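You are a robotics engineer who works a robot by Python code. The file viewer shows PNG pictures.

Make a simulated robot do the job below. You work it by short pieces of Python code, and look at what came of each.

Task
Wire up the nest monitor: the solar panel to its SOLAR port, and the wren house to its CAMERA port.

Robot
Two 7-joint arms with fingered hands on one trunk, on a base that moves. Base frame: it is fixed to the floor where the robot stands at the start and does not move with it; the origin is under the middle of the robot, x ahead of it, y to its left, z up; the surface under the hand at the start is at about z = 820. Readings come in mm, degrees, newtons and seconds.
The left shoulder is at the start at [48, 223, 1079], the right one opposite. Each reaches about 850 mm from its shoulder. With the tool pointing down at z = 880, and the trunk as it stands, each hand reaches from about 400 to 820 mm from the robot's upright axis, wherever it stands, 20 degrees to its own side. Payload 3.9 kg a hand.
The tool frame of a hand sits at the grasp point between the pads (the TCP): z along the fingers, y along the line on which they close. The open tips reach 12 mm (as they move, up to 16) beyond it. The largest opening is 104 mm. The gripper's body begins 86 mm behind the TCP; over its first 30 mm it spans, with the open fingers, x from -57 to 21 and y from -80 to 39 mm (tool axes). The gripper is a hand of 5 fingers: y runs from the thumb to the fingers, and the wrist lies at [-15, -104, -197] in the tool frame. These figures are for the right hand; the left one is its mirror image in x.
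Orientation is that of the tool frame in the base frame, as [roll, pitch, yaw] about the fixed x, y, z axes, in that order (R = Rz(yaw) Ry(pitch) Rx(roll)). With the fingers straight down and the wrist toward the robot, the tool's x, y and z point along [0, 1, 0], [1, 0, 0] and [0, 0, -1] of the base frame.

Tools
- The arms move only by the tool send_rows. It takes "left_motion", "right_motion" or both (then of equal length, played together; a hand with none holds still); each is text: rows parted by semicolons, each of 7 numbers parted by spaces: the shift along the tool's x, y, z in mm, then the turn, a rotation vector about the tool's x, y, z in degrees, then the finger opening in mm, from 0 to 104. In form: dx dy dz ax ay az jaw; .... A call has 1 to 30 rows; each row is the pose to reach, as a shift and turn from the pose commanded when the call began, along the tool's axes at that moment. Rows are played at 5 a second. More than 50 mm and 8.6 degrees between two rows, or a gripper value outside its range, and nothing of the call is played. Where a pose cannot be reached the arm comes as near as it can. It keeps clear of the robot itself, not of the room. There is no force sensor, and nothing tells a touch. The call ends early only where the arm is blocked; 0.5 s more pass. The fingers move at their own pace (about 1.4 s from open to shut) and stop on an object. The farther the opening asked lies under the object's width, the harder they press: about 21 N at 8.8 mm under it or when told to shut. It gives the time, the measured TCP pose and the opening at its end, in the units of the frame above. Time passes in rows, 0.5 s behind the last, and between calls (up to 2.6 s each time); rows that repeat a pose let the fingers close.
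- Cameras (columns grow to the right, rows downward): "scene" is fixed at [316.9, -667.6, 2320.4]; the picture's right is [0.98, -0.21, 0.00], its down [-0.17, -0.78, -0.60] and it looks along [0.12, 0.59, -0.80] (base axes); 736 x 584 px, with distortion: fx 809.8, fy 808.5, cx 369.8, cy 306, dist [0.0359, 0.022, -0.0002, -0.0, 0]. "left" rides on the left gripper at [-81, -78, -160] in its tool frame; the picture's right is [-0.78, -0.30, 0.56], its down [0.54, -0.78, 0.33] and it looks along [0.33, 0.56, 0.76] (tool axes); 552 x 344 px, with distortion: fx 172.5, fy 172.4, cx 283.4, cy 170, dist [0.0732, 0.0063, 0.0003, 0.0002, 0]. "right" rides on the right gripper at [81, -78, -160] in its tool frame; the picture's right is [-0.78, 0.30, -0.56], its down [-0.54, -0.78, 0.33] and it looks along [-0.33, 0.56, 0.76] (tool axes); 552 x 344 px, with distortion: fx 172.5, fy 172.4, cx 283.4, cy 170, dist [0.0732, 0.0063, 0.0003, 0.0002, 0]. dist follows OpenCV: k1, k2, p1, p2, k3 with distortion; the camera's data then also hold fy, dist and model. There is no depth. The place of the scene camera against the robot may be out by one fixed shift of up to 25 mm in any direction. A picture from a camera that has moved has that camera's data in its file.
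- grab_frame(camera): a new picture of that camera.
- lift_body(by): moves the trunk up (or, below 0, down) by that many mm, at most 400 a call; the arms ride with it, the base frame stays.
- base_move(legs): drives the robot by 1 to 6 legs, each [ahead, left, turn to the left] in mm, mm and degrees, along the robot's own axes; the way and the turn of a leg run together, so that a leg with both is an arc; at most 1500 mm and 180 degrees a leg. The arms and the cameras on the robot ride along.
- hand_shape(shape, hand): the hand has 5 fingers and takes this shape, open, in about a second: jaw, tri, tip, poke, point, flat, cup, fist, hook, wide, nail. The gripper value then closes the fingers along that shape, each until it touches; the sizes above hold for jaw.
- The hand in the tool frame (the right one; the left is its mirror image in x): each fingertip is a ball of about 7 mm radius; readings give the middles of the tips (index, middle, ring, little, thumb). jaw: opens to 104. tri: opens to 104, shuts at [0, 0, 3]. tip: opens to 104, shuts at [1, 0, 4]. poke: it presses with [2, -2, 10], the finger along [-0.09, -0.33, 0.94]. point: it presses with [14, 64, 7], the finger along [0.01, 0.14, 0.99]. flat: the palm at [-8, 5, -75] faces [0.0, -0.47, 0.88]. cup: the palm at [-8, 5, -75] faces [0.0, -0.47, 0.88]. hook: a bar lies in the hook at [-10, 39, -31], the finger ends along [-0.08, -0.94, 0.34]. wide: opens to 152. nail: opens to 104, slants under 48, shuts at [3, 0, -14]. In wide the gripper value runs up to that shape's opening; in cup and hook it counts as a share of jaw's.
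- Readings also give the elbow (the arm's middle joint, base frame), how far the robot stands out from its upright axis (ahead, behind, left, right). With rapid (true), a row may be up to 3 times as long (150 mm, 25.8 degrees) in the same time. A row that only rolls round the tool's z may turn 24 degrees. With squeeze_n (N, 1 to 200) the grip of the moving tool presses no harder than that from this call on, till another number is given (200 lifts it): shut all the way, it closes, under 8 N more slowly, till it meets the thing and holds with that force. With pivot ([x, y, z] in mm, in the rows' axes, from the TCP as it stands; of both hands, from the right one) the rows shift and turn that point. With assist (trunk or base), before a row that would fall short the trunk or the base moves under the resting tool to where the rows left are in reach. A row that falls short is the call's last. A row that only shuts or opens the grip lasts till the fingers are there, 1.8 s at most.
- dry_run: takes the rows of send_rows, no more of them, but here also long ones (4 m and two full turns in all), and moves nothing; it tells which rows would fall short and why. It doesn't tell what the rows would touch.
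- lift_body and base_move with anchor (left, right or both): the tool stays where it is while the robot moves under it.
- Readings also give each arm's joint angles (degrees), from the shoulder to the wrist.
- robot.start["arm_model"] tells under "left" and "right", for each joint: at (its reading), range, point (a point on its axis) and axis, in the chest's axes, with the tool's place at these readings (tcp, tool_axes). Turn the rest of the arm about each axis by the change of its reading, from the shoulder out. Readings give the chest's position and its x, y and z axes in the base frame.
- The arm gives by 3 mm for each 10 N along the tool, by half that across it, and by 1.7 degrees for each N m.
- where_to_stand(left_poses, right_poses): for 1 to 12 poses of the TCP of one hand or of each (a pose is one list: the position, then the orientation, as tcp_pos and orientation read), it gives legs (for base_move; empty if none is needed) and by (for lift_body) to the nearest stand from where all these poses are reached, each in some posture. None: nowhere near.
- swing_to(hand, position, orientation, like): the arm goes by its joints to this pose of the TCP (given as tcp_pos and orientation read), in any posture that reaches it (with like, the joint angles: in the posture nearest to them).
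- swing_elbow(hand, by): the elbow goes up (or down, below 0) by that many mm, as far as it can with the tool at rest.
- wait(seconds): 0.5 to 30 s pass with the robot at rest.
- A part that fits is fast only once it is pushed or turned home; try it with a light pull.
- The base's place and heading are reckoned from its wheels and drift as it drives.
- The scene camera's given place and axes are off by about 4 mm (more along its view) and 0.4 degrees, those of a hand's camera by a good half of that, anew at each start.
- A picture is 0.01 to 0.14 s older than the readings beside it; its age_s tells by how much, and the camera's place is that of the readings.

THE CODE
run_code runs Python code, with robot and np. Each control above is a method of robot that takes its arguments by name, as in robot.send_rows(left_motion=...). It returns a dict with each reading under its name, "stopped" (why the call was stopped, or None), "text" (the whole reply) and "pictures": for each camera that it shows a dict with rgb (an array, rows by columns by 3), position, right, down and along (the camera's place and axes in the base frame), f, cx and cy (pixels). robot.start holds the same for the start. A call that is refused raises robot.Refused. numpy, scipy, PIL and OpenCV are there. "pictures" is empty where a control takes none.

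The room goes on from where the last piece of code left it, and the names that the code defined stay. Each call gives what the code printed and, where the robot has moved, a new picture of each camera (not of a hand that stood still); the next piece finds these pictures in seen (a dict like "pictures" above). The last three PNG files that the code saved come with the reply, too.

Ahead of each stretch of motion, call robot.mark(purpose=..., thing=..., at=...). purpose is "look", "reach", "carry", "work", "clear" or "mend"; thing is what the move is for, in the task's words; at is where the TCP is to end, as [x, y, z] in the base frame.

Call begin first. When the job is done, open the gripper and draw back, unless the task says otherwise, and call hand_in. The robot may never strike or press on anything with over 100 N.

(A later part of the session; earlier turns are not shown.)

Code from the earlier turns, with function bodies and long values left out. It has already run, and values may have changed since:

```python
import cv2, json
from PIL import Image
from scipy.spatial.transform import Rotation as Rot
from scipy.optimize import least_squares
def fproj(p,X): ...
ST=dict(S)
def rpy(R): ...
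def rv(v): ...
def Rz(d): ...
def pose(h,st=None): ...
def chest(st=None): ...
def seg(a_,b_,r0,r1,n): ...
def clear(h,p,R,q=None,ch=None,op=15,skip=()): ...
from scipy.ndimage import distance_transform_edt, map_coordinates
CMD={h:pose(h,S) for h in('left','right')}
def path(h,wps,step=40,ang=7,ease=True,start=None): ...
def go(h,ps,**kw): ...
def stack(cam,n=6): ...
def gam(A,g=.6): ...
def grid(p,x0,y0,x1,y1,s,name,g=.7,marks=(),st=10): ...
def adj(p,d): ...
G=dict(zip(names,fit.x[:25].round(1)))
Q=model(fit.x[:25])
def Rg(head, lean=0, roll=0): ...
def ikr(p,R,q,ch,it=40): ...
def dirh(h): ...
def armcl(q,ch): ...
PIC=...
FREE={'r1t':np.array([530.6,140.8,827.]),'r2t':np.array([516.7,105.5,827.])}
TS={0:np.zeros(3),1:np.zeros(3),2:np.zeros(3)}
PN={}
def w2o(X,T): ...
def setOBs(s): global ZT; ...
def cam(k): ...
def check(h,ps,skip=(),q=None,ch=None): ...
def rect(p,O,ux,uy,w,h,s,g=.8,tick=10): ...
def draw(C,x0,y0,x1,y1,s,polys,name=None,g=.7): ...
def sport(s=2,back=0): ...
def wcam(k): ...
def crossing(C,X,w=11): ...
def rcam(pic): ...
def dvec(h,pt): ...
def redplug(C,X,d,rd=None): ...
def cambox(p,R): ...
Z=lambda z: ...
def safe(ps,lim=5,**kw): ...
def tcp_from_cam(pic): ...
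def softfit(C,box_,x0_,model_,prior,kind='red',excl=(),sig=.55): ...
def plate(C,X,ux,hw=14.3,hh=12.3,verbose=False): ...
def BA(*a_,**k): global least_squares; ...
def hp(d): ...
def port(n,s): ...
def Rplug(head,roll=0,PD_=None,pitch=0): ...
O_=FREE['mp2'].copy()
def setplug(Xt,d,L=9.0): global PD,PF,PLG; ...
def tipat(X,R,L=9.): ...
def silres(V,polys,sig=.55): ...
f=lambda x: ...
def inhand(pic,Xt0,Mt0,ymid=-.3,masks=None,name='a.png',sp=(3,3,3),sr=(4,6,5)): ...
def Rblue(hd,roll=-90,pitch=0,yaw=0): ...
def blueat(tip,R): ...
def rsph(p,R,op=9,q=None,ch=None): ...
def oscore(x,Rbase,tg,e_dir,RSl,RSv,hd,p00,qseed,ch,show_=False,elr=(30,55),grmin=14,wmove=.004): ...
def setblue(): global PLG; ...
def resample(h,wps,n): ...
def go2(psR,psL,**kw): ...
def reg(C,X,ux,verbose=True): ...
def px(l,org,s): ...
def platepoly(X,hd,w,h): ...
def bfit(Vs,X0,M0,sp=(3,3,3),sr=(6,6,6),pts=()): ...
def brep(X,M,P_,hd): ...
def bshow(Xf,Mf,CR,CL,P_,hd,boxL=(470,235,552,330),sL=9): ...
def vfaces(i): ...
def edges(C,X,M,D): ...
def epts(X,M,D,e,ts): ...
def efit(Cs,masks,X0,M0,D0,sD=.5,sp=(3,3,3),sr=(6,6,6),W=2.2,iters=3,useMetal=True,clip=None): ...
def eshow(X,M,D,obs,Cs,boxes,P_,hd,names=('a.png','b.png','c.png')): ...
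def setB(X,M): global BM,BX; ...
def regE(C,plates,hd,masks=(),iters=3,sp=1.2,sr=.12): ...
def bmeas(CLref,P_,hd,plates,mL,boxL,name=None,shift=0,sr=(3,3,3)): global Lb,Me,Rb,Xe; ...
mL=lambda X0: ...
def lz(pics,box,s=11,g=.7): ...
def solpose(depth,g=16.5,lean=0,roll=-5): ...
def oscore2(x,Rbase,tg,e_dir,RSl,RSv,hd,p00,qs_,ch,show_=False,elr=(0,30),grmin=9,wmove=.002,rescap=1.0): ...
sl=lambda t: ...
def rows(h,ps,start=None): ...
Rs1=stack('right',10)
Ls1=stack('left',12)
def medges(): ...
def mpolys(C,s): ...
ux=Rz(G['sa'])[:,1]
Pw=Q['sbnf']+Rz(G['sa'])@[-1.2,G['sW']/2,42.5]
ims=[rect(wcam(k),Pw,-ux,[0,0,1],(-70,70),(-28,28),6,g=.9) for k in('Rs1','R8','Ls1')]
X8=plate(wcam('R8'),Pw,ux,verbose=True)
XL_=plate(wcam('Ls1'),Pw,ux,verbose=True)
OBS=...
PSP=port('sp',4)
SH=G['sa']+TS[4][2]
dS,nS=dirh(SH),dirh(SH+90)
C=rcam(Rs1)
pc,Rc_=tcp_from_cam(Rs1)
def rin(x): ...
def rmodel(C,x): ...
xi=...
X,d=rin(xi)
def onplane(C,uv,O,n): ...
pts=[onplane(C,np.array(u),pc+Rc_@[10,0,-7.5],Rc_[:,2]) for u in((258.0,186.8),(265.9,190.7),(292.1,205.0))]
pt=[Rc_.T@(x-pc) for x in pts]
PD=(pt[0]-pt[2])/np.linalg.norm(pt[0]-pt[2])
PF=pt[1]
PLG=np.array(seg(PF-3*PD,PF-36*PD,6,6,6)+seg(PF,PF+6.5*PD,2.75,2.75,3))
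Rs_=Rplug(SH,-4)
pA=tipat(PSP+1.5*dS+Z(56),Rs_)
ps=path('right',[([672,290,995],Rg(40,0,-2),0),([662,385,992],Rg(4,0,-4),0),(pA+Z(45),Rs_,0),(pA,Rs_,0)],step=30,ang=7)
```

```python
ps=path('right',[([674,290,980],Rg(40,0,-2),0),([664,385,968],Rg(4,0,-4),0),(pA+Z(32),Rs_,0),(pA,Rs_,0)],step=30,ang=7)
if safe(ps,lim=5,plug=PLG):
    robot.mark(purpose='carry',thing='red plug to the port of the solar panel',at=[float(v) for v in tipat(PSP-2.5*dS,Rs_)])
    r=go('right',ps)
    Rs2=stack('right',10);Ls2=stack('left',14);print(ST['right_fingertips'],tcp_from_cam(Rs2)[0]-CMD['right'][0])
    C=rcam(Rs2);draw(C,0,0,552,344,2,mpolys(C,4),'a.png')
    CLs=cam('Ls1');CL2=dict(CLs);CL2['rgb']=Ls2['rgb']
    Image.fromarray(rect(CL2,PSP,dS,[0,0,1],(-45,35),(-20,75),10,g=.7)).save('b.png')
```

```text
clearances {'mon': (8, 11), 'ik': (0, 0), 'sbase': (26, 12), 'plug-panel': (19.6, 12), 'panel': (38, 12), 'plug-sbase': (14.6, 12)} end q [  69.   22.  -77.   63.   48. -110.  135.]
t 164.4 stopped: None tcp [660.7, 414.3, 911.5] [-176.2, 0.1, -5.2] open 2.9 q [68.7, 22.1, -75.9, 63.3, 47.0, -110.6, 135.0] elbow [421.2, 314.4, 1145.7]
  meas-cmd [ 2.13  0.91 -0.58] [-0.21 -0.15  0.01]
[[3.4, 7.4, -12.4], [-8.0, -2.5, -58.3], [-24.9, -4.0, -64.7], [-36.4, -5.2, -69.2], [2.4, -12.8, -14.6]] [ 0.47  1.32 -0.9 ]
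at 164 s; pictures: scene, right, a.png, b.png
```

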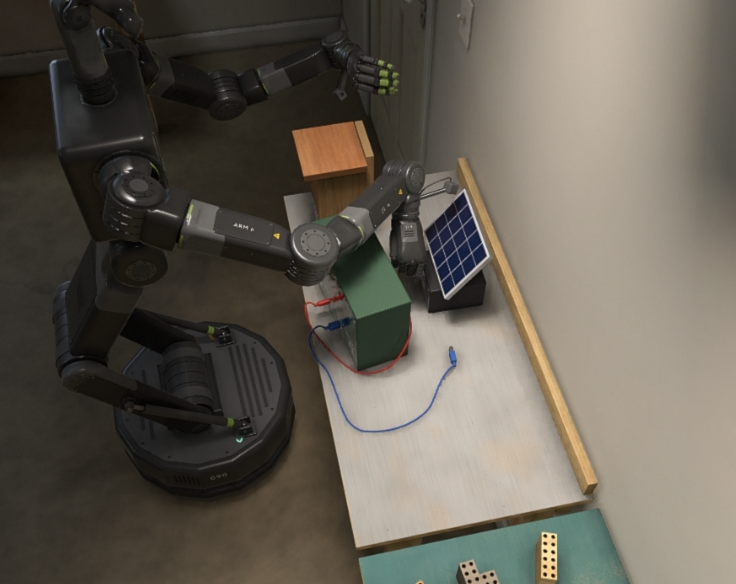

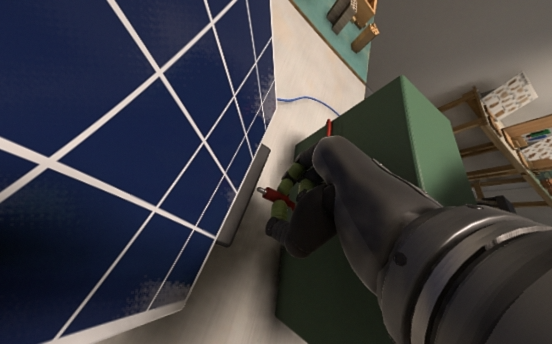

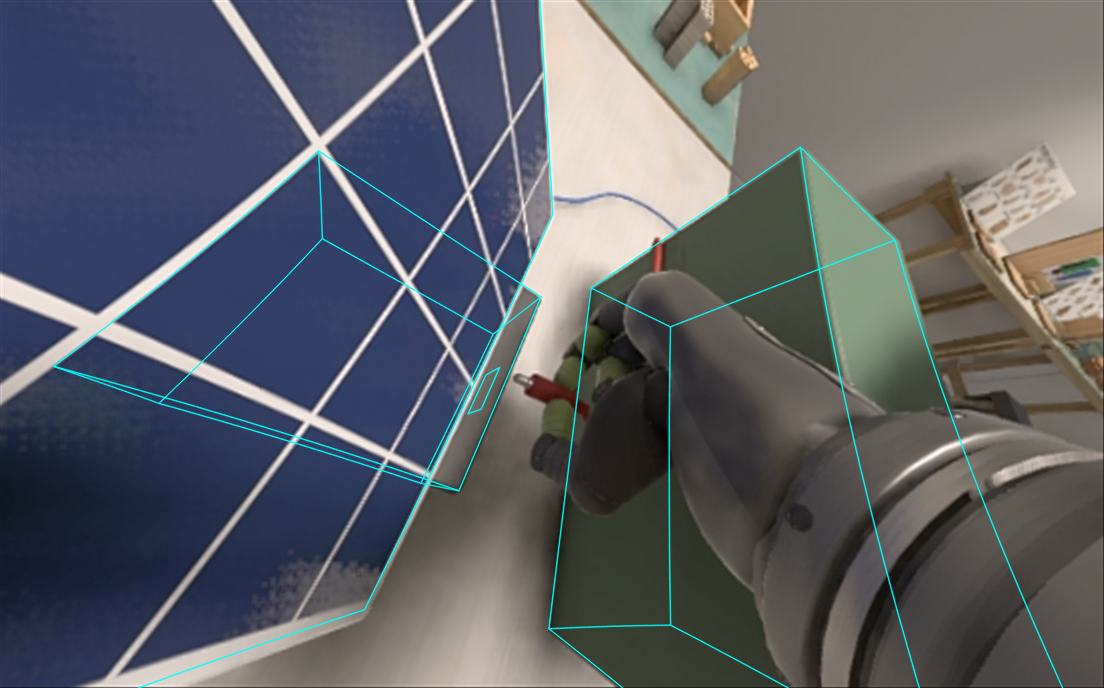

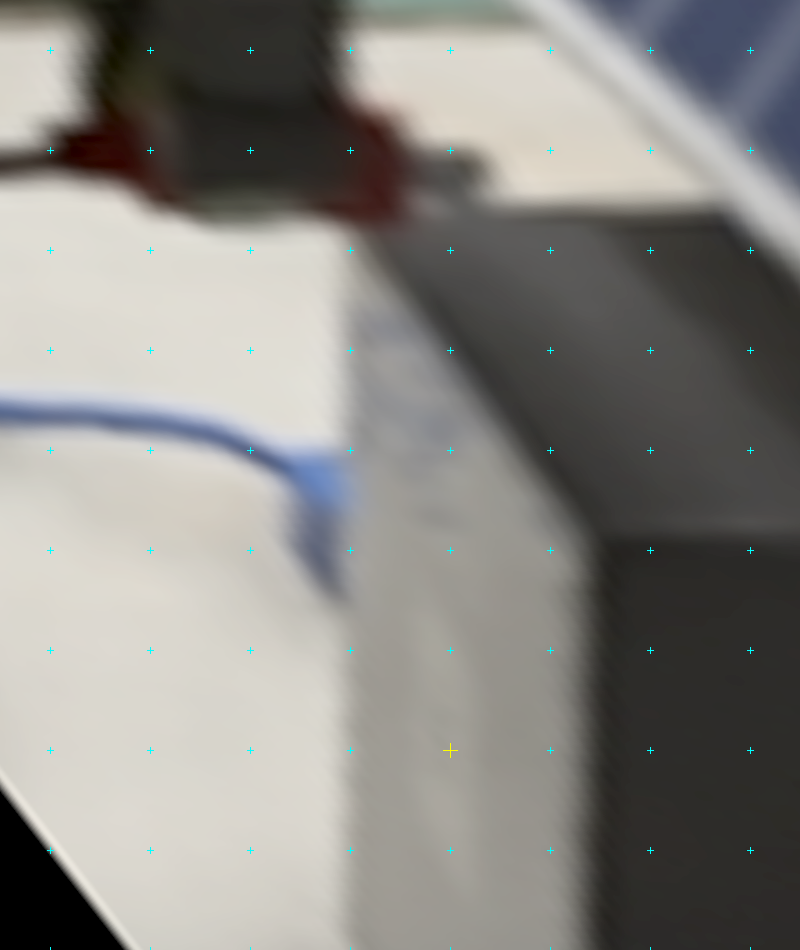

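```python
def shiftof(a,b,box):
    x0,y0,x1,y1=box;g=lambda p:np.log(p['rgb'][y0:y1,x0:x1].astype(np.float32).mean(2)+12)
    W=np.eye(2,3,dtype=np.float32);cc,W=cv2.findTransformECC(g(a),g(b),W,cv2.MOTION_TRANSLATION,(3,100,1e-6),None,1);return W[:,2],cc
for bx_ in((480,75,550,145),(385,85,470,160),(485,20,552,62)): print(shiftof(Ls1,Ls2,bx_))
print(Ls1['position'],Ls2['position'])
C=rcam(Rs2)
A1=draw(C,240,100,300,165,9,mpolys(C,4));A2=draw(C,170,225,240,312,7,mpolys(C,4))
Image.fromarray(np.hstack([np.pad(A1,((0,max(0,A2.shape[0]-A1.shape[0])),(0,0),(0,0))),np.pad(A2,((0,max(0,A1.shape[0]-A2.shape[0])),(0,0),(0,0)))])).save('a.png')
Image.fromarray(grid(C,250,172,305,218,14,None,g=.55)).save('b.png')
Image.fromarray(grid(CL2,425,15,485,75,14,None,g=.6)).save('c.png')
```

```text
(array([-1.19, -0.56], dtype=float32), 0.9801665244636613)
(array([-0.47, -0.56], dtype=float32), 0.8420397039725661)
(array([-2.78,  0.22], dtype=float32), 0.9822570555456727)
[ 599.5  895.3 1034.1] [ 599.1  897.1 1032.7]
at 164 s; pictures: a.png, b.png, c.png
```

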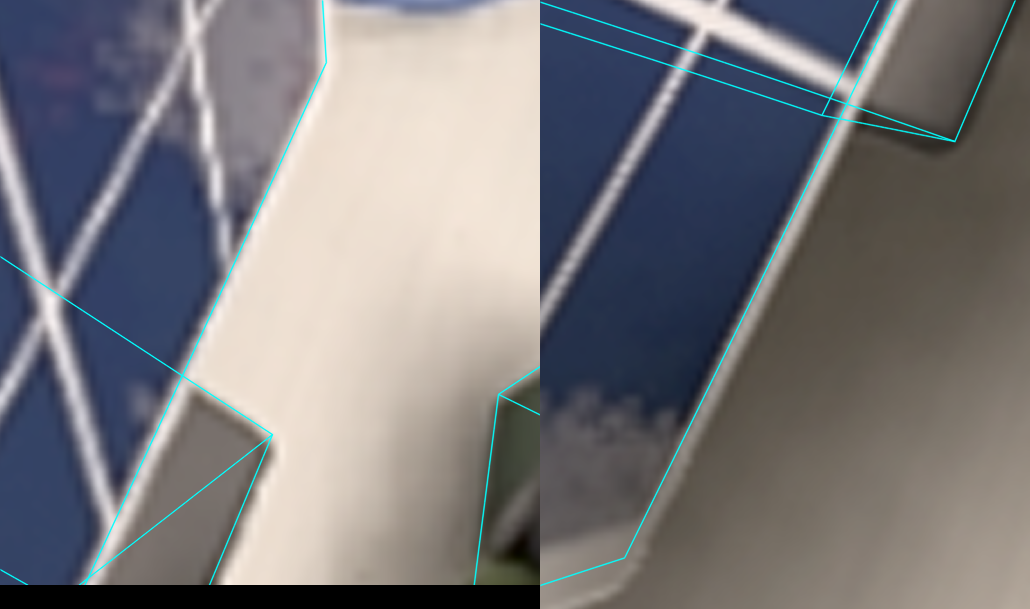

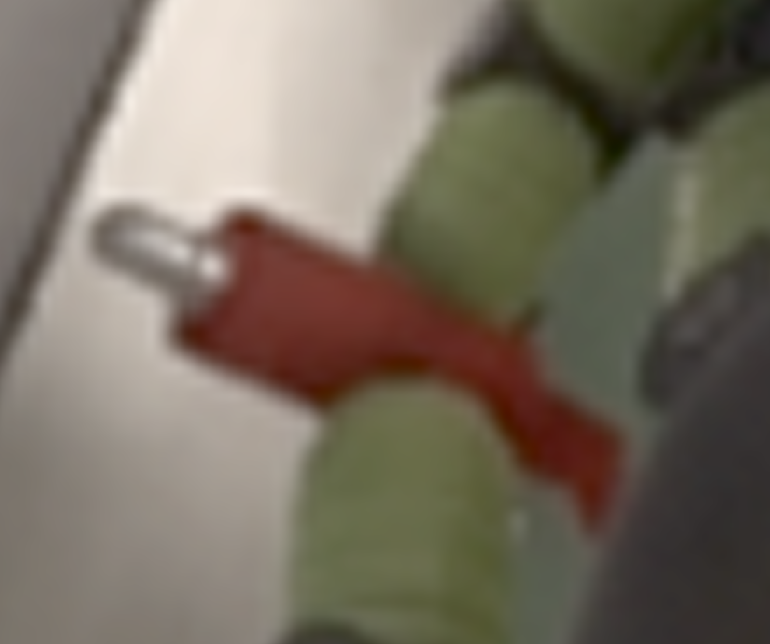

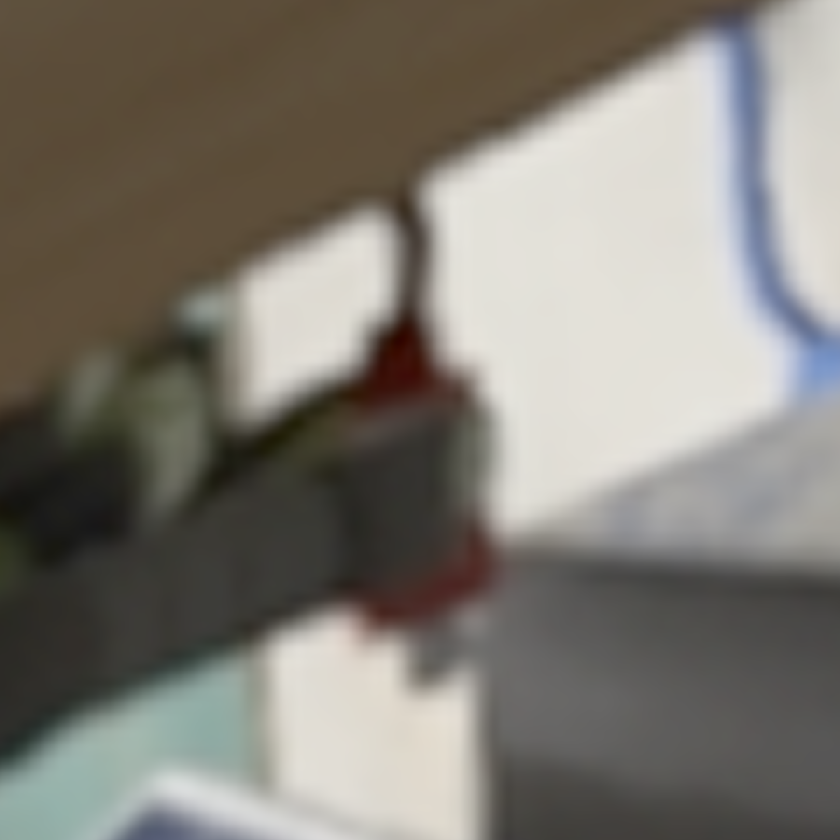

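```python
PIC['Rs2']=(Rs2,'right',4);PN['Rs2']=np.zeros(6)
print([k for k in FREE])
e1=Q['ptn']-Q['pln'];L1_=np.linalg.norm(e1);e1/=L1_;e2=Q['plf']-Q['pln'];L2_=np.linalg.norm(e2);e2/=L2_;print(L1_,L2_)
ks=['Rs1','R8','Rs2','R3','R9','R10']
ims=[rect(wcam(k),Q['pln'],e2,e1,(-10,210),(-10,160),1.8,g=.9,tick=50) for k in ks]
Image.fromarray(np.vstack([np.hstack(ims[:3]),np.hstack(ims[3:])])).save('a.png')
```

```text
['r1t', 'r2t', 'g11', 'g12', 'g13', 'g14', 'g21', 'g22', 'g23', 'g24', 'g31', 'g32', 'g33', 'g34', 'mp0', 'mp1', 'mp2', 'mp3', 'sc0', 'sc1', 'sp']
148.65512483317096 197.47832000775543
at 164 s; pictures: a.png
```

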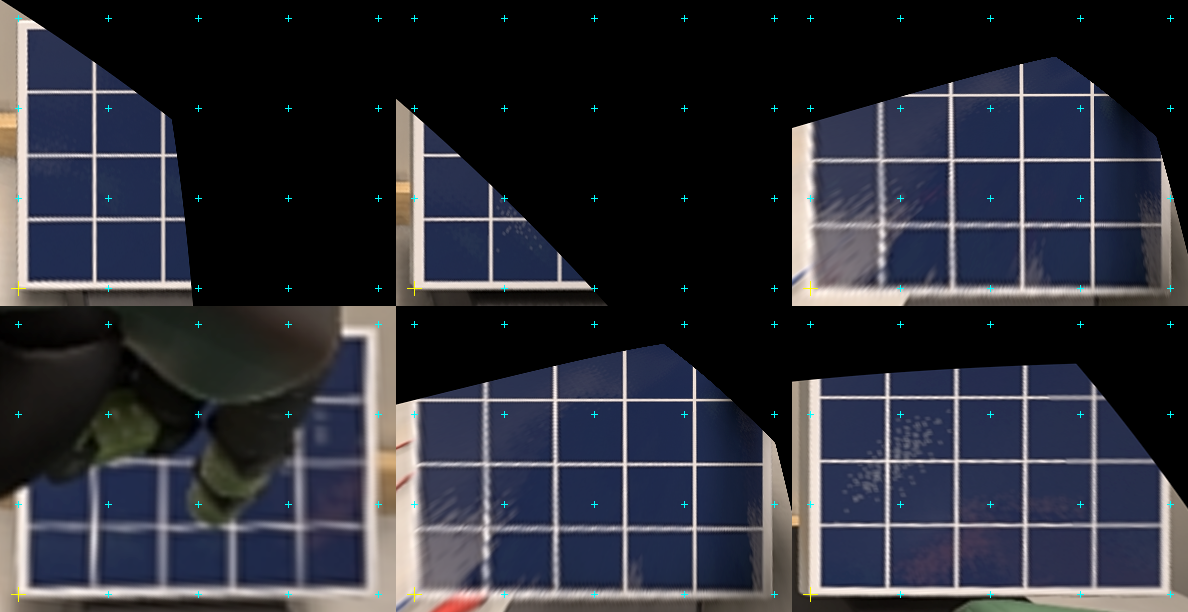

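```python
import types
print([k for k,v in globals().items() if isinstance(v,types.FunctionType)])
print({k:sum(1 for o in OBS if o[0]==k and o[1][0]=='g') for k in PIC})
print({k:((FREE[k]-Q['pln'])@np.c_[e2,e1,np.cross(e2,e1)]).round(1).tolist() for k in FREE if k[0]=='g'})
```

```text
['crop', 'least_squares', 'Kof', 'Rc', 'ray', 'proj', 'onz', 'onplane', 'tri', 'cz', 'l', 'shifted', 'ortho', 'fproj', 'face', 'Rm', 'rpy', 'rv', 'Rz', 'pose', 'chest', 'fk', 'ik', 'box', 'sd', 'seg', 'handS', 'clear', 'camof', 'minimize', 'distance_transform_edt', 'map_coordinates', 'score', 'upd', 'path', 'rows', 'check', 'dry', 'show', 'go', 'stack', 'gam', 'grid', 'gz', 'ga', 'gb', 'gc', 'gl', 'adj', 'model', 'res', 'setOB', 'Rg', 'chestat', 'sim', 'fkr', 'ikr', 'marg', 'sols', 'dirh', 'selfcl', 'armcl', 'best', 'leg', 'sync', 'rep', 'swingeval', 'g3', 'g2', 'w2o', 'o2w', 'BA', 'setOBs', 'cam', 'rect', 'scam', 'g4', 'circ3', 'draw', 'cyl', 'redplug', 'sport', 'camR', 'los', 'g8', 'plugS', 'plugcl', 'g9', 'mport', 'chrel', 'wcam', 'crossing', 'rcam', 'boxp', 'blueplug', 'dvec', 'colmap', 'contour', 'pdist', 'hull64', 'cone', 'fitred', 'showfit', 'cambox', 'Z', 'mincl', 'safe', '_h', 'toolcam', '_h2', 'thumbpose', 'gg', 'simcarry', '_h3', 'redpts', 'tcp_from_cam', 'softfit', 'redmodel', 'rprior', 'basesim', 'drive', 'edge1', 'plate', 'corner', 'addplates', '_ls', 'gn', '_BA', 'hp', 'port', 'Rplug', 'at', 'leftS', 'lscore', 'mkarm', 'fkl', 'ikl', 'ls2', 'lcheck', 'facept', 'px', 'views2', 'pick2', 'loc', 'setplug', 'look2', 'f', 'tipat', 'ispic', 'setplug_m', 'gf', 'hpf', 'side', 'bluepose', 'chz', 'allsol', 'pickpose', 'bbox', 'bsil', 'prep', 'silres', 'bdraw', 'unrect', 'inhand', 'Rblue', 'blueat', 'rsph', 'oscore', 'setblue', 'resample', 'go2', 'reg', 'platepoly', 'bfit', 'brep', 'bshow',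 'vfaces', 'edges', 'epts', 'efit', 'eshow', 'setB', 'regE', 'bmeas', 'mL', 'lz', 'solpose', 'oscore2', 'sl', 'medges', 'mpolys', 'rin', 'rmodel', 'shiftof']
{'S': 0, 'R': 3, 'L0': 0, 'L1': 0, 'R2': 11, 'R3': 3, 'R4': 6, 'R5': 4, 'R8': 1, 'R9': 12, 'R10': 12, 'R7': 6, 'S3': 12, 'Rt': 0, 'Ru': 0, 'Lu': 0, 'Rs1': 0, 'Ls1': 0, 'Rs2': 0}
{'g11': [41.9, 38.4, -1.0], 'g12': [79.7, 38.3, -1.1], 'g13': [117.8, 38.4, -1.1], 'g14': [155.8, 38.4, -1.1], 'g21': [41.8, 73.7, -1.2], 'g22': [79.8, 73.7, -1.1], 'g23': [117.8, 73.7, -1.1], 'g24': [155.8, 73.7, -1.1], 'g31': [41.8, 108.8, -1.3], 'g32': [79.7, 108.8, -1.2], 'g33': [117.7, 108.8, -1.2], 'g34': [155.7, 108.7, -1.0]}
at 164 s; pictures: none, as the robot has not moved
```

```python
def addgrid(k,names=None):
    C=wcam(k);n_=0
    for g in [g for g in FREE if g[0]=='g' and(names is None or g in names)]:
        X=FREE[g];u=fproj(C,np.array([X+a*e2*12+b*e1*12 for a in(-1,1) for b in(-1,1)]))
        if u.min()<2 or u[:,0].max()>549 or u[:,1].max()>341: continue
        Xa=crossing(C,X);OBS.append((k,g,tuple(fproj(C,Xa[None])[0]),.3));n_+=1
    print(k,n_)
addgrid('Rs1');addgrid('Rs2');BA(quiet=True);setOBs(4)
PSP=port('sp',4);SH=G['sa']+TS[4][2];dS,nS=dirh(SH),dirh(SH+90);print(PSP,SH)
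C=cam('Rs2');A1=draw(C,240,100,300,165,9,mpolys(C,4));A2=draw(C,170,225,240,312,7,mpolys(C,4))
Image.fromarray(np.hstack([np.pad(A1,((0,max(0,A2.shape[0]-A1.shape[0])),(0,0),(0,0))),np.pad(A2,((0,max(0,A1.shape[0]-A2.shape[0])),(0,0),(0,0)))])).save('a.png')
# differential registration of the left camera on the solar base's edges
def lineoffs(C,lines,W=3.):
    img=(C['rgb'].astype(float).mean(2)/255)**1.5;out=[]
    for a,b in lines:
        for t in np.linspace(0,1,7):
            P3=a+(b-a)*t;u=fproj(C,np.array([P3,P3+(b-a)*.01]));td=u[1]-u[0];td/=np.linalg.norm(td);n=np.array([td[1],-td[0]]);s=np.linspace(-W,W,49)
            pr=np.mean([map_coordinates(img,[u[0,1]+tt*td[1]+s*n[1],u[0,0]+tt*td[0]+s*n[0]],order=3,prefilter=False) for tt in(-1,0,1)],0);g=np.abs(np.gradient(pr));wt=np.clip(g-g.max()*.6,0,None);out.append((P3,n,wt@s/wt.sum()))
    return out
def Lsolar():
    q=lambda n:w2o(Q[n],TS[4]);m=lambda a,b,t0,t1:(q(a)+(q(b)-q(a))*t0,q(a)+(q(b)-q(a))*t1)
    return [m('stff','sbff',.15,.65),m('stfb','sbfb',.1,.5),m('stnb','stfb',.2,.85),m('stnf','stnb',.12,.22),m('ptn','ptf',.2,.8),m('pln','ptn',.2,.8)]
def regdiff(Cref,pic,lines):
    o0=lineoffs(Cref,lines);C1=dict(Cref);C1['rgb']=pic['rgb'];x=np.zeros(6)
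    for it in range(2):
        Cc=adj(C1,x);o1=lineoffs(Cc,lines);P3=np.array([o[0] for o in o0]);NN=np.array([o[1] for o in o0]);UV=fproj(Cc,P3)+NN*(np.array([o[2] for o in o1])-[o[2] for o in o0])[:,None]
        ft=least_squares(lambda x:np.r_[((fproj(adj(C1,x),P3)-UV)*NN).sum(1)/.15,x[:3]/1.,x[3:]/.15],x,loss='soft_l1');x=ft.x
    print('left reg',x,(ft.fun[:-6].reshape(-1,7).mean(1)*.15).round(2));return adj(C1,x)
CLs=cam('Ls1');CL2=regdiff(CLs,Ls2,Lsolar())
def views3(CR,CL,O,hd,name='b.png',w=(-45,20),h=(-18,18),s=12):
    ims=[rect(CR,O,dirh(hd),dirh(hd+90),w,h,s,g=.55),rect(CL,O,dirh(hd),[0,0,1],w,h,s,g=.6)];Image.fromarray(np.vstack(ims)).save(name)
O_=PSP+Z(57.5);views3(C,CL2,O_,SH)
```

```text
Rs1 2
Rs2 9
bias {'scene': [13.81, 1.03, 3.08, 0.12, -0.08, -0.08], 'right': [2.79, 2.26, -1.79, -0.03, -0.11, 0.3], 'left': [-0.7, 1.66, 2.35, 0.09, -0.04, 0.28]}
T {0: [0.0, 0.0, 0.0], 1: [-5.02, -12.4, -0.26], 2: [-3.87, -12.66, -0.4], 3: [-2.15, -15.74, -0.35], 4: [-3.6, -17.19, -0.53]}
{'mp0': [493.1, 288.4, 864.0], 'mp1': [481.7, 355.6, 864.0], 'mp2': [470.3, 422.8, 864.0], 'mp3': [458.8, 490.0, 864.1], 'sc0': [490.2, 305.7, 914.7], 'sc1': [461.8, 472.5, 914.9], 'sp': [688.8, 431.2, 863.9]}
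out []
pn {'Ru': [0.3, 0.0, 0.1, -0.0, -0.0, 0.0], 'Lu': [-0.1, 0.1, -0.1, -0.0, -0.0, 0.0], 'Rs1': [-0.5, -0.1, -0.0, -0.0, 0.0, -0.0], 'Ls1': [-0.2, -0.4, 0.1, -0.0, 0.0, 0.1], 'Rs2': [-0.2, -0.4, 0.0, -0.0, -0.0, 0.0]}
[685.48 413.15 863.89] -1.4947348617133729
code165:18: RuntimeWarning: invalid value encountered in scalar divide
  pr=np.mean([map_coordinates(img,[u[0,1]+tt*td[1]+s*n[1],u[0,0]+tt*td[0]+s*n[0]],order=3,prefilter=False) for tt in(-1,0,1)],0);g=np.abs(np.gradient(pr));wt=np.clip(g-g.max()*.6,0,None);out.append((P3,n,wt@s/wt.sum()))
Traceback (most recent call last):
  File "code165", line 29, in <module>
    CLs=cam('Ls1');CL2=regdiff(CLs,Ls2,Lsolar())
                       ~~~~~~~^^^^^^^^^^^^^^^^^^
  File "code165", line 27, in regdiff
    ft=least_squares(lambda x:np.r_[((fproj(adj(C1,x),P3)-UV)*NN).sum(1)/.15,x[:3]/1.,x[3:]/.15],x,loss='soft_l1');x=ft.x
ValueError: Residuals are not finite in the initial point.
at 164 s; pictures: a.png
```

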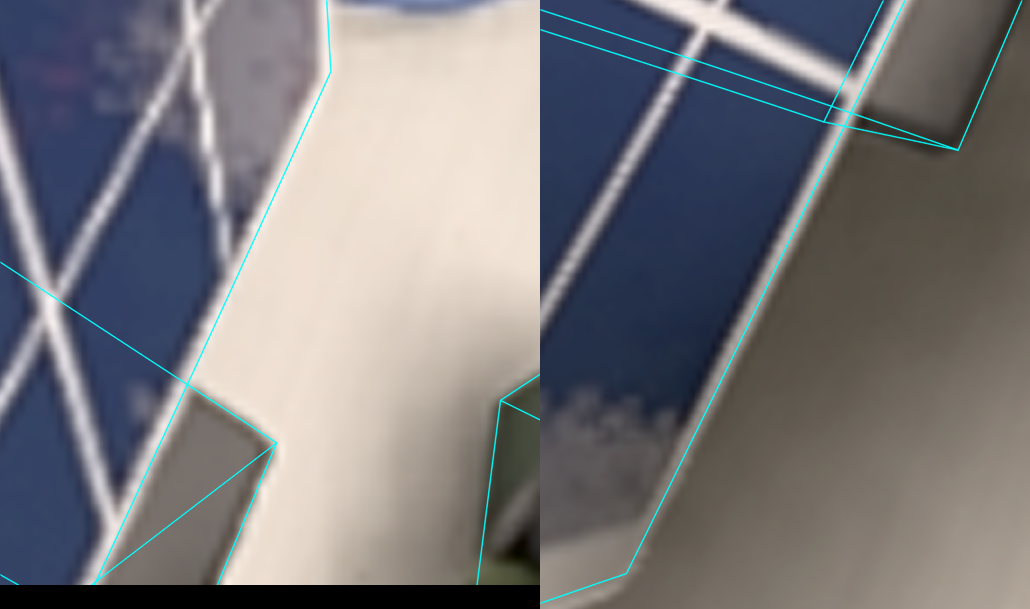

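```python
def Lsolar():
    q=lambda n:w2o(Q[n],TS[4]);m=lambda a,b,t0,t1:(q(a)+(q(b)-q(a))*t0,q(a)+(q(b)-q(a))*t1)
    return [m('stff','sbff',.1,.5),m('stfb','sbfb',.1,.4),m('stnb','stfb',.3,.85),m('stnf','stnb',.17,.24),m('ptn','ptf',.2,.8),m('pln','ptn',.2,.8)]
CLs=cam('Ls1');print([fproj(CLs,np.array(l_)).round().tolist() for l_ in Lsolar()])
CL2=regdiff(CLs,Ls2,Lsolar())
def views3(CR,CL,O,hd,name='b.png',w=(-45,20),h=(-18,18),s=12):
    ims=[rect(CR,O,dirh(hd),dirh(hd+90),w,h,s,g=.55),rect(CL,O,dirh(hd),[0,0,1],w,h,s,g=.6)];Image.fromarray(np.vstack(ims)).save(name)
O_=PSP+Z(57.5);views3(C,CL2,O_,SH)
print(Rz(-SH)@(C['position']-O_),Rz(-SH)@(CL2['position']-O_))
```

```text
[[[500.0, 53.0], [545.0, 35.0]], [[498.0, 132.0], [525.0, 127.0]], [[469.0, 120.0], [485.0, 130.0]], [[460.0, 66.0], [460.0, 71.0]], [[384.0, 129.0], [387.0, 148.0]], [[424.0, 83.0], [392.0, 116.0]]]
left reg [ 0.67  0.61 -0.78  0.06 -0.02 -0.02] [-0.01 -0.    0.01  0.   -0.01 -0.01]
[ 56.44  64.29 156.2 ] [-96.49 479.59 114.19]
at 164 s; pictures: b.png
```

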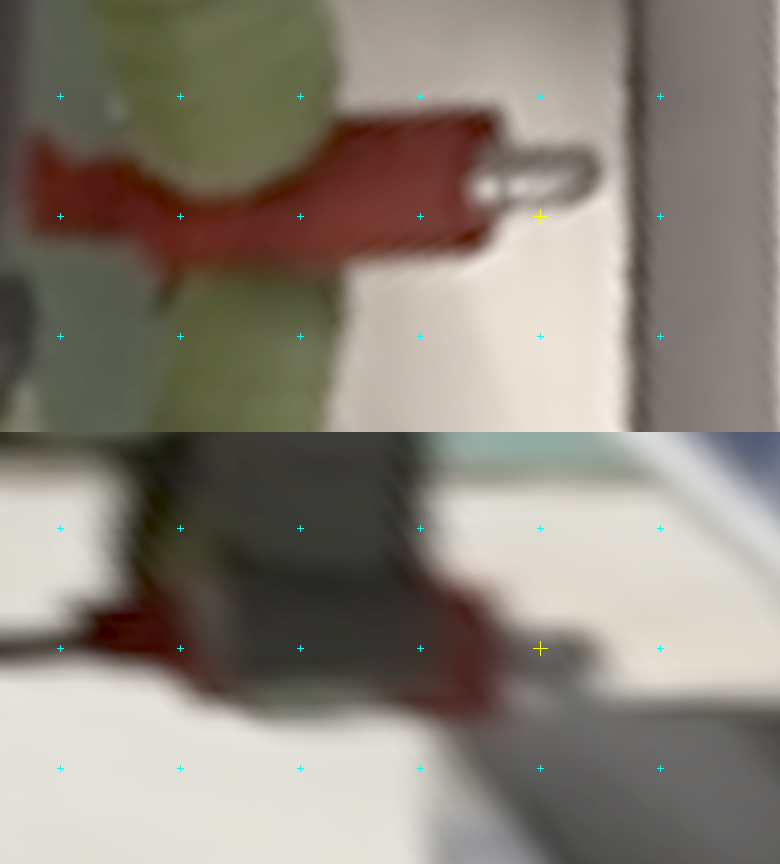

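```python
pc,Rc_=tcp_from_cam(adj(Rs2,PN['Rs2']));print(pc-CMD['right'][0],Rot.from_matrix(Rc_@CMD['right'][1].T).as_rotvec(degrees=True))
CMD['right']=(pc,Rc_)
setplug(O_+4.6*dS+3.3*nS+Z(-.6),dvec(SH+1.2,-4.2))
for pt_ in(-4.2,-3,-2):
    for roll in(-2,-5,-8):
        R_=Rplug(SH+.5,roll,pitch=pt_);out=[]
        for dp in(-2,9):
            p_=tipat(PSP+dp*dS,R_);q_,e=ikr(p_,R_,np.array(ST['right_joint angles']),chest());out+=[clear('right',p_,R_,q_,chest(),op=8,skip=('table','wren','roof')),cambox(p_,R_)]
        print(pt_,roll,out)
print(q_, armcl(q_,chest()))
```

```text
[ 0.76  0.91 -0.87] [-0.17 -0.06  0.06]
PF [ 21.55  -4.71 -10.02] PD lean 4.3 yaw -4.6
-4.2 -2 [{'mon': (3, 33), 'sbase': (17, 5), 'panel': (16, 49)}, {'panel': 13.6}, {'mon': (12, 56), 'sbase': (6, 5), 'panel': (7, 49)}, {'panel': 4.6}]
-4.2 -5 [{'mon': (2, 33), 'sbase': (18, 5), 'panel': (18, 49)}, {'panel': 15.0}, {'mon': (13, 33), 'sbase': (7, 5), 'panel': (9, 49)}, {'panel': 6.0}]
-4.2 -8 [{'mon': (1, 33), 'sbase': (17, 6), 'panel': (19, 49)}, {'panel': 16.1}, {'mon': (12, 33), 'sbase': (7, 5), 'panel': (10, 49)}, {'panel': 7.1}]
-3 -2 [{'mon': (1, 33), 'sbase': (18, 5), 'panel': (20, 49)}, {'panel': 17.0}, {'mon': (9, 56), 'sbase': (7, 5), 'panel': (11, 49)}, {'panel': 8.0}]
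-3 -5 [{'mon': (1, 33), 'sbase': (18, 5), 'panel': (21, 49)}, {'panel': 18.4}, {'mon': (11, 33), 'sbase': (7, 5), 'panel': (12, 49)}, {'panel': 9.4}]
-3 -8 [{'mon': (0, 33), 'sbase': (18, 6), 'panel': (23, 49)}, {'panel': 19.6}, {'mon': (11, 33), 'sbase': (7, 5), 'panel': (14, 49)}, {'panel': 10.6}]
-2 -2 [{'mon': (0, 33), 'sbase': (19, 5), 'panel': (22, 49)}, {'panel': 19.8}, {'mon': (7, 56), 'sbase': (8, 5), 'panel': (13, 49)}, {'panel': 10.8}]
-2 -5 [{'mon': (-1, 33), 'sbase': (19, 5), 'panel': (24, 49)}, {'panel': 21.2}, {'mon': (9, 56), 'sbase': (8, 5), 'panel': (15, 49)}, {'panel': 12.2}]
-2 -8 [{'mon': (-1, 33), 'sbase': (19, 6), 'panel': (26, 49)}, {'panel': 22.4}, {'mon': (10, 33), 'sbase': (8, 5), 'panel': (17, 49)}, {'panel': 13.5}]
[  63.74   21.53  -75.7    58.76   45.52 -100.84  136.18] 11.545673947528236
at 164 s; pictures: none, as the robot has not moved
```

```python
Rs_=Rplug(SH+2,-3,pitch=-3.8)
ps=[(tipat(PSP+a*dS+b*nS+Z(z),Rs_),Rs_,0) for a,b,z in((1,1.4,55),(-1.7,0,49),(-1.7,0,38),(-1.7,0,24),(-1.7,0,11),(-1.7,0,3),(-1.7,0,0))]
if safe(ps,lim=1,plug=PLG):
    r=go('right',ps)
    Rs3=stack('right',10);Ls3=stack('left',16);print(ST['right_fingertips'],tcp_from_cam(Rs3)[0]-CMD['right'][0])
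    Image.fromarray(cv2.resize(gam(Rs3['rgb'],.7),None,fx=2,fy=2,interpolation=cv2.INTER_CUBIC)).save('a.png')
    CL3=regdiff(CLs,Ls3,Lsolar())
    ims=[rect(c_,PSP,dS,[0,0,1],(-45,20),(-18,18),12,g=.6) for c_ in(CLs,CL3)];Image.fromarray(np.vstack(ims)).save('b.png')
```

```text
clearances {'mon': (3, 1), 'sbase': (17, 5), 'panel': (19, 6), 'plug-sbase': (2.8, 2), 'plug-panel': (18.2, 0), 'ik': (0, 0), 'roof': (40, 3)} end q [  64.   20.  -78.   59.   44. -104.  136.]
t 166.8 stopped: None tcp [653.9, 412.3, 853.4] [-177.0, -0.2, -4.4] open 2.9 q [63.6, 20.7, -77.1, 59.7, 43.3, -104.5, 135.6] elbow [411.7, 317.5, 1117.0]
  meas-cmd [ 0.84  1.81 -0.74] [ 0.33  0.08 -0.13]
[[3.4, 7.4, -12.4], [-8.0, -2.5, -58.3], [-24.9, -4.0, -64.7], [-37.4, -5.1, -71.5], [3.0, -13.2, -14.9]] [ 0.26  1.98 -0.51]
left reg [ 0.35  1.15 -0.58  0.05 -0.06  0.02] [-0.57 -0.01  0.02 -0.02  0.57  0.11]
at 167 s; pictures: scene, right, a.png, b.png
```

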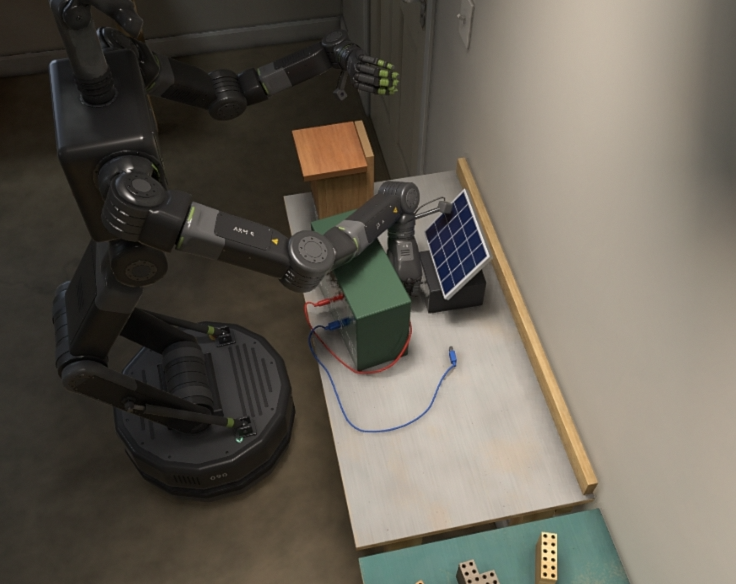

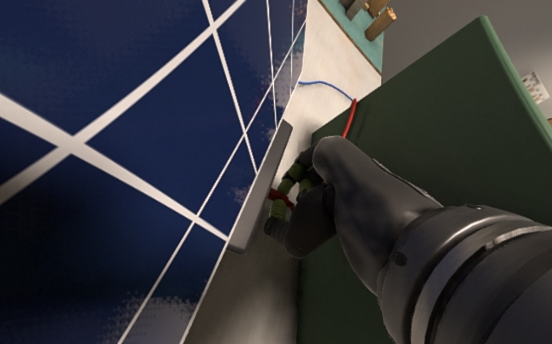

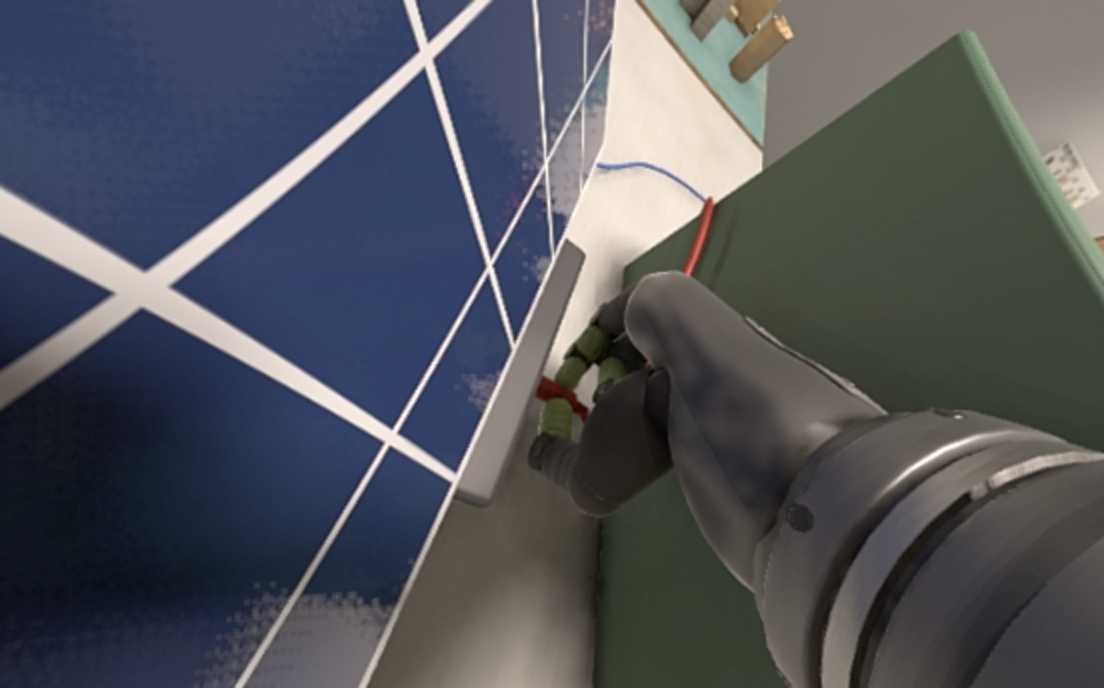

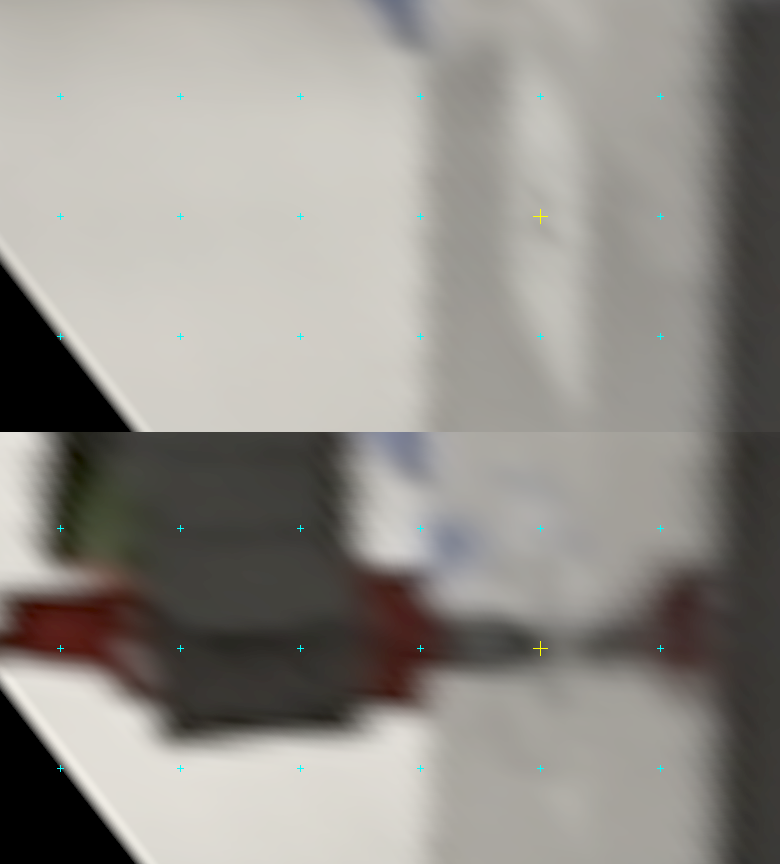

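```python
PIC['Rs3']=(Rs3,'right',4);PN['Rs3']=np.zeros(6)
def regpts(C,Xs,UV,sig=.3,sp=1.,sr=.15):
    ft=least_squares(lambda x:np.r_[((fproj(adj(C,x),Xs)-UV)/sig).ravel(),x[:3]/sp,x[3:]/sr],np.zeros(6),loss='soft_l1');print('reg',ft.x,(ft.fun[:-6]*sig).round(1));return ft.x
def gridreg(pic,s):
    x=np.zeros(6);C0=rcam(pic);M=Rz(TS[s][2]);global e1,e2
    E1,E2=e1,e2;e1,e2=M@E1,M@E2
    try:
        for it in range(2):
            C=adj(C0,x);Xs=[];UV=[]
            for g in [g for g in FREE if g[0]=='g']:
                X=w2o(FREE[g],TS[s]);u=fproj(C,np.array([X+a*e2*8+b*e1*8 for a in(-1,1) for b in(-1,1)]));Xc=(X-C['position'])@C['along']
                if Xc<5 or u.min()<2 or u[:,0].max()>549 or u[:,1].max()>341: continue
                Xs.append(X);UV.append(fproj(C,crossing(C,X,8)[None])[0])
            x=regpts(C0,np.array(Xs),np.array(UV))
    finally: e1,e2=E1,E2
    return x
x3=gridreg(Rs3,4);x2=gridreg(Rs2,4);print(PN['Rs2'])
for pic,x in((Rs2,x2),(Rs3,x3)):
    pc,Rc_=tcp_from_cam(adj(pic,x));print('tip',Rz(-SH)@(pc+Rc_@(PF+9*PD)-PSP),hp(Rc_@PD))
C=adj(rcam(Rs3),x3)
A1=draw(C,260,110,310,160,10,mpolys(C,4));A2=draw(C,210,220,260,270,10,mpolys(C,4));Image.fromarray(np.hstack([A1,A2])).save('a.png')
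Image.fromarray(np.hstack([grid(p,258,178,302,216,12,None,g=.5) for p in(Rs2,Rs3)])).save('b.png')
```

```text
reg [ 0.37 -0.88  0.65 -0.2  -0.05 -0.  ] [ 0.  -2.3 -0.   0.3 -0.   0.2  0.  -0.1]
reg [ 0.37 -0.88  0.65 -0.2  -0.05 -0.  ] [ 0.  -2.4 -0.   0.3 -0.   0.2  0.  -0.1]
reg [-0.18 -0.35  0.03 -0.04 -0.02  0.02] [ 0.  -0.2  0.1 -0.   0.   0.   0.   0.  -0.   0.1 -0.   0.  -0.  -0.  -0.  -0.  -0.   0. ]
reg [-0.18 -0.35  0.03 -0.04 -0.02  0.02] [ 0.  -0.2  0.1 -0.   0.   0.   0.   0.  -0.   0.1 -0.   0.  -0.  -0.  -0.  -0.  -0.   0. ]
[-0.16 -0.35  0.03 -0.04 -0.01  0.02]
tip [ 4.59  3.28 56.91] (np.float64(-0.2932565452091144), np.float64(-4.211201011455543))
tip [-1.45  0.1  -0.32] (np.float64(0.463062981851491), np.float64(-3.7096193268577187))
at 167 s; pictures: a.png, b.png
```

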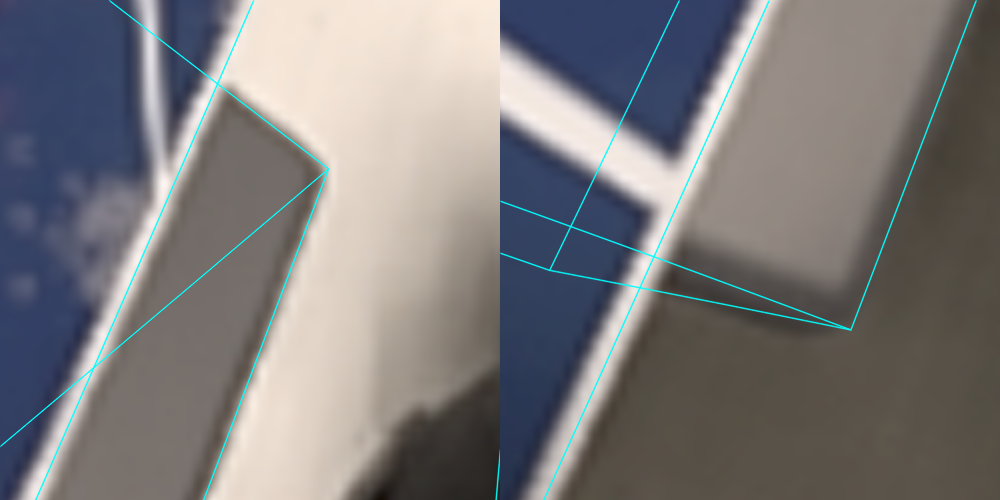

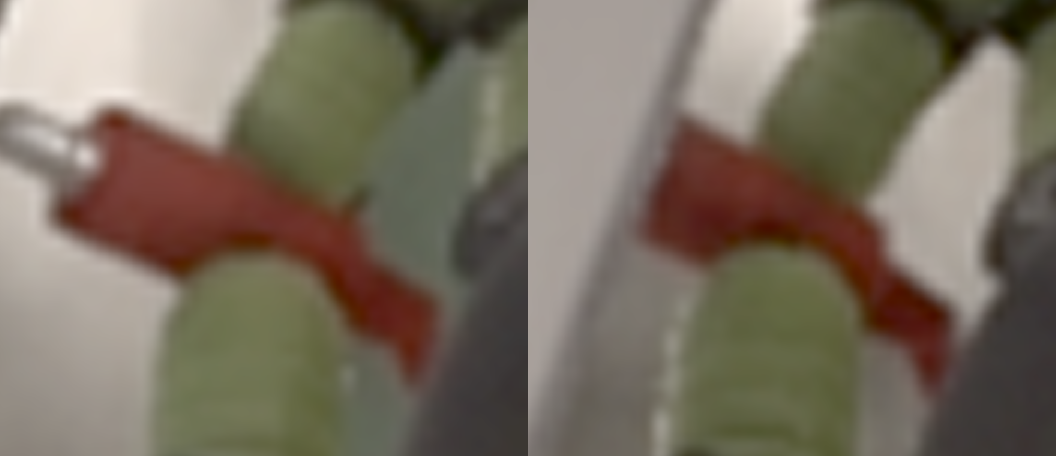

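```python
p0,R0=CMD['right'];off=.4*nS+Z(-.2)
ps=[(p0+off+s*dS+max(0,s-3.5)*(.1*nS+Z(-.15)),R0,0) for s in(.8,2.4,4.4,6.5)]
if safe(ps,lim=1):
    robot.mark(purpose='work',thing='red plug into the port of the solar panel',at=[float(v) for v in p0+11*dS])
    r=go('right',ps)
    Ls4=stack('left',12);Rs4=stack('right',6);print(ST['right_fingertips'],Rz(-SH)@(tcp_from_cam(Rs4)[0]-CMD['right'][0]))
    Lq=lambda:Lsolar()[1:4]+Lsolar()[5:]
    CL4=regdiff(CLs,Ls4,Lq());CL3=regdiff(CLs,Ls3,Lq())
    ims=[rect(c_,PSP,dS,[0,0,1],(-45,20),(-18,18),12,g=.6) for c_ in(CL3,CL4)];Image.fromarray(np.vstack(ims)).save('b.png')
```

```text
clearances {'mon': (3, 0), 'sbase': (10, 3), 'roof': (40, 0), 'panel': (13, 3), 'ik': (0, 0)} end q [  64.   19.  -77.   57.   43. -104.  134.]
t 168.1 stopped: None tcp [657.8, 410.3, 853.6] [-177.0, -0.2, -4.4] open 2.9 q [64.7, 19.8, -78.8, 57.1, 44.6, -103.1, 135.0] elbow [411.6, 325.1, 1122.2]
  meas-cmd [-1.77 -0.72  0.11] [ 0.33  0.08 -0.13]
[[3.4, 7.4, -12.4], [-8.0, -2.5, -58.3], [-24.9, -4.0, -64.7], [-37.4, -5.1, -71.5], [2.4, -13.4, -15.6]] [-0.82  0.62 -0.07]
left reg [ 0.14  0.5  -0.92  0.07 -0.02  0.  ] [-0.02  0.02 -0.02  0.19]
left reg [ 0.1   0.8  -0.85  0.08 -0.06 -0.01] [-0.02  0.01 -0.02  0.12]
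at 168 s; pictures: scene, right, b.png
```

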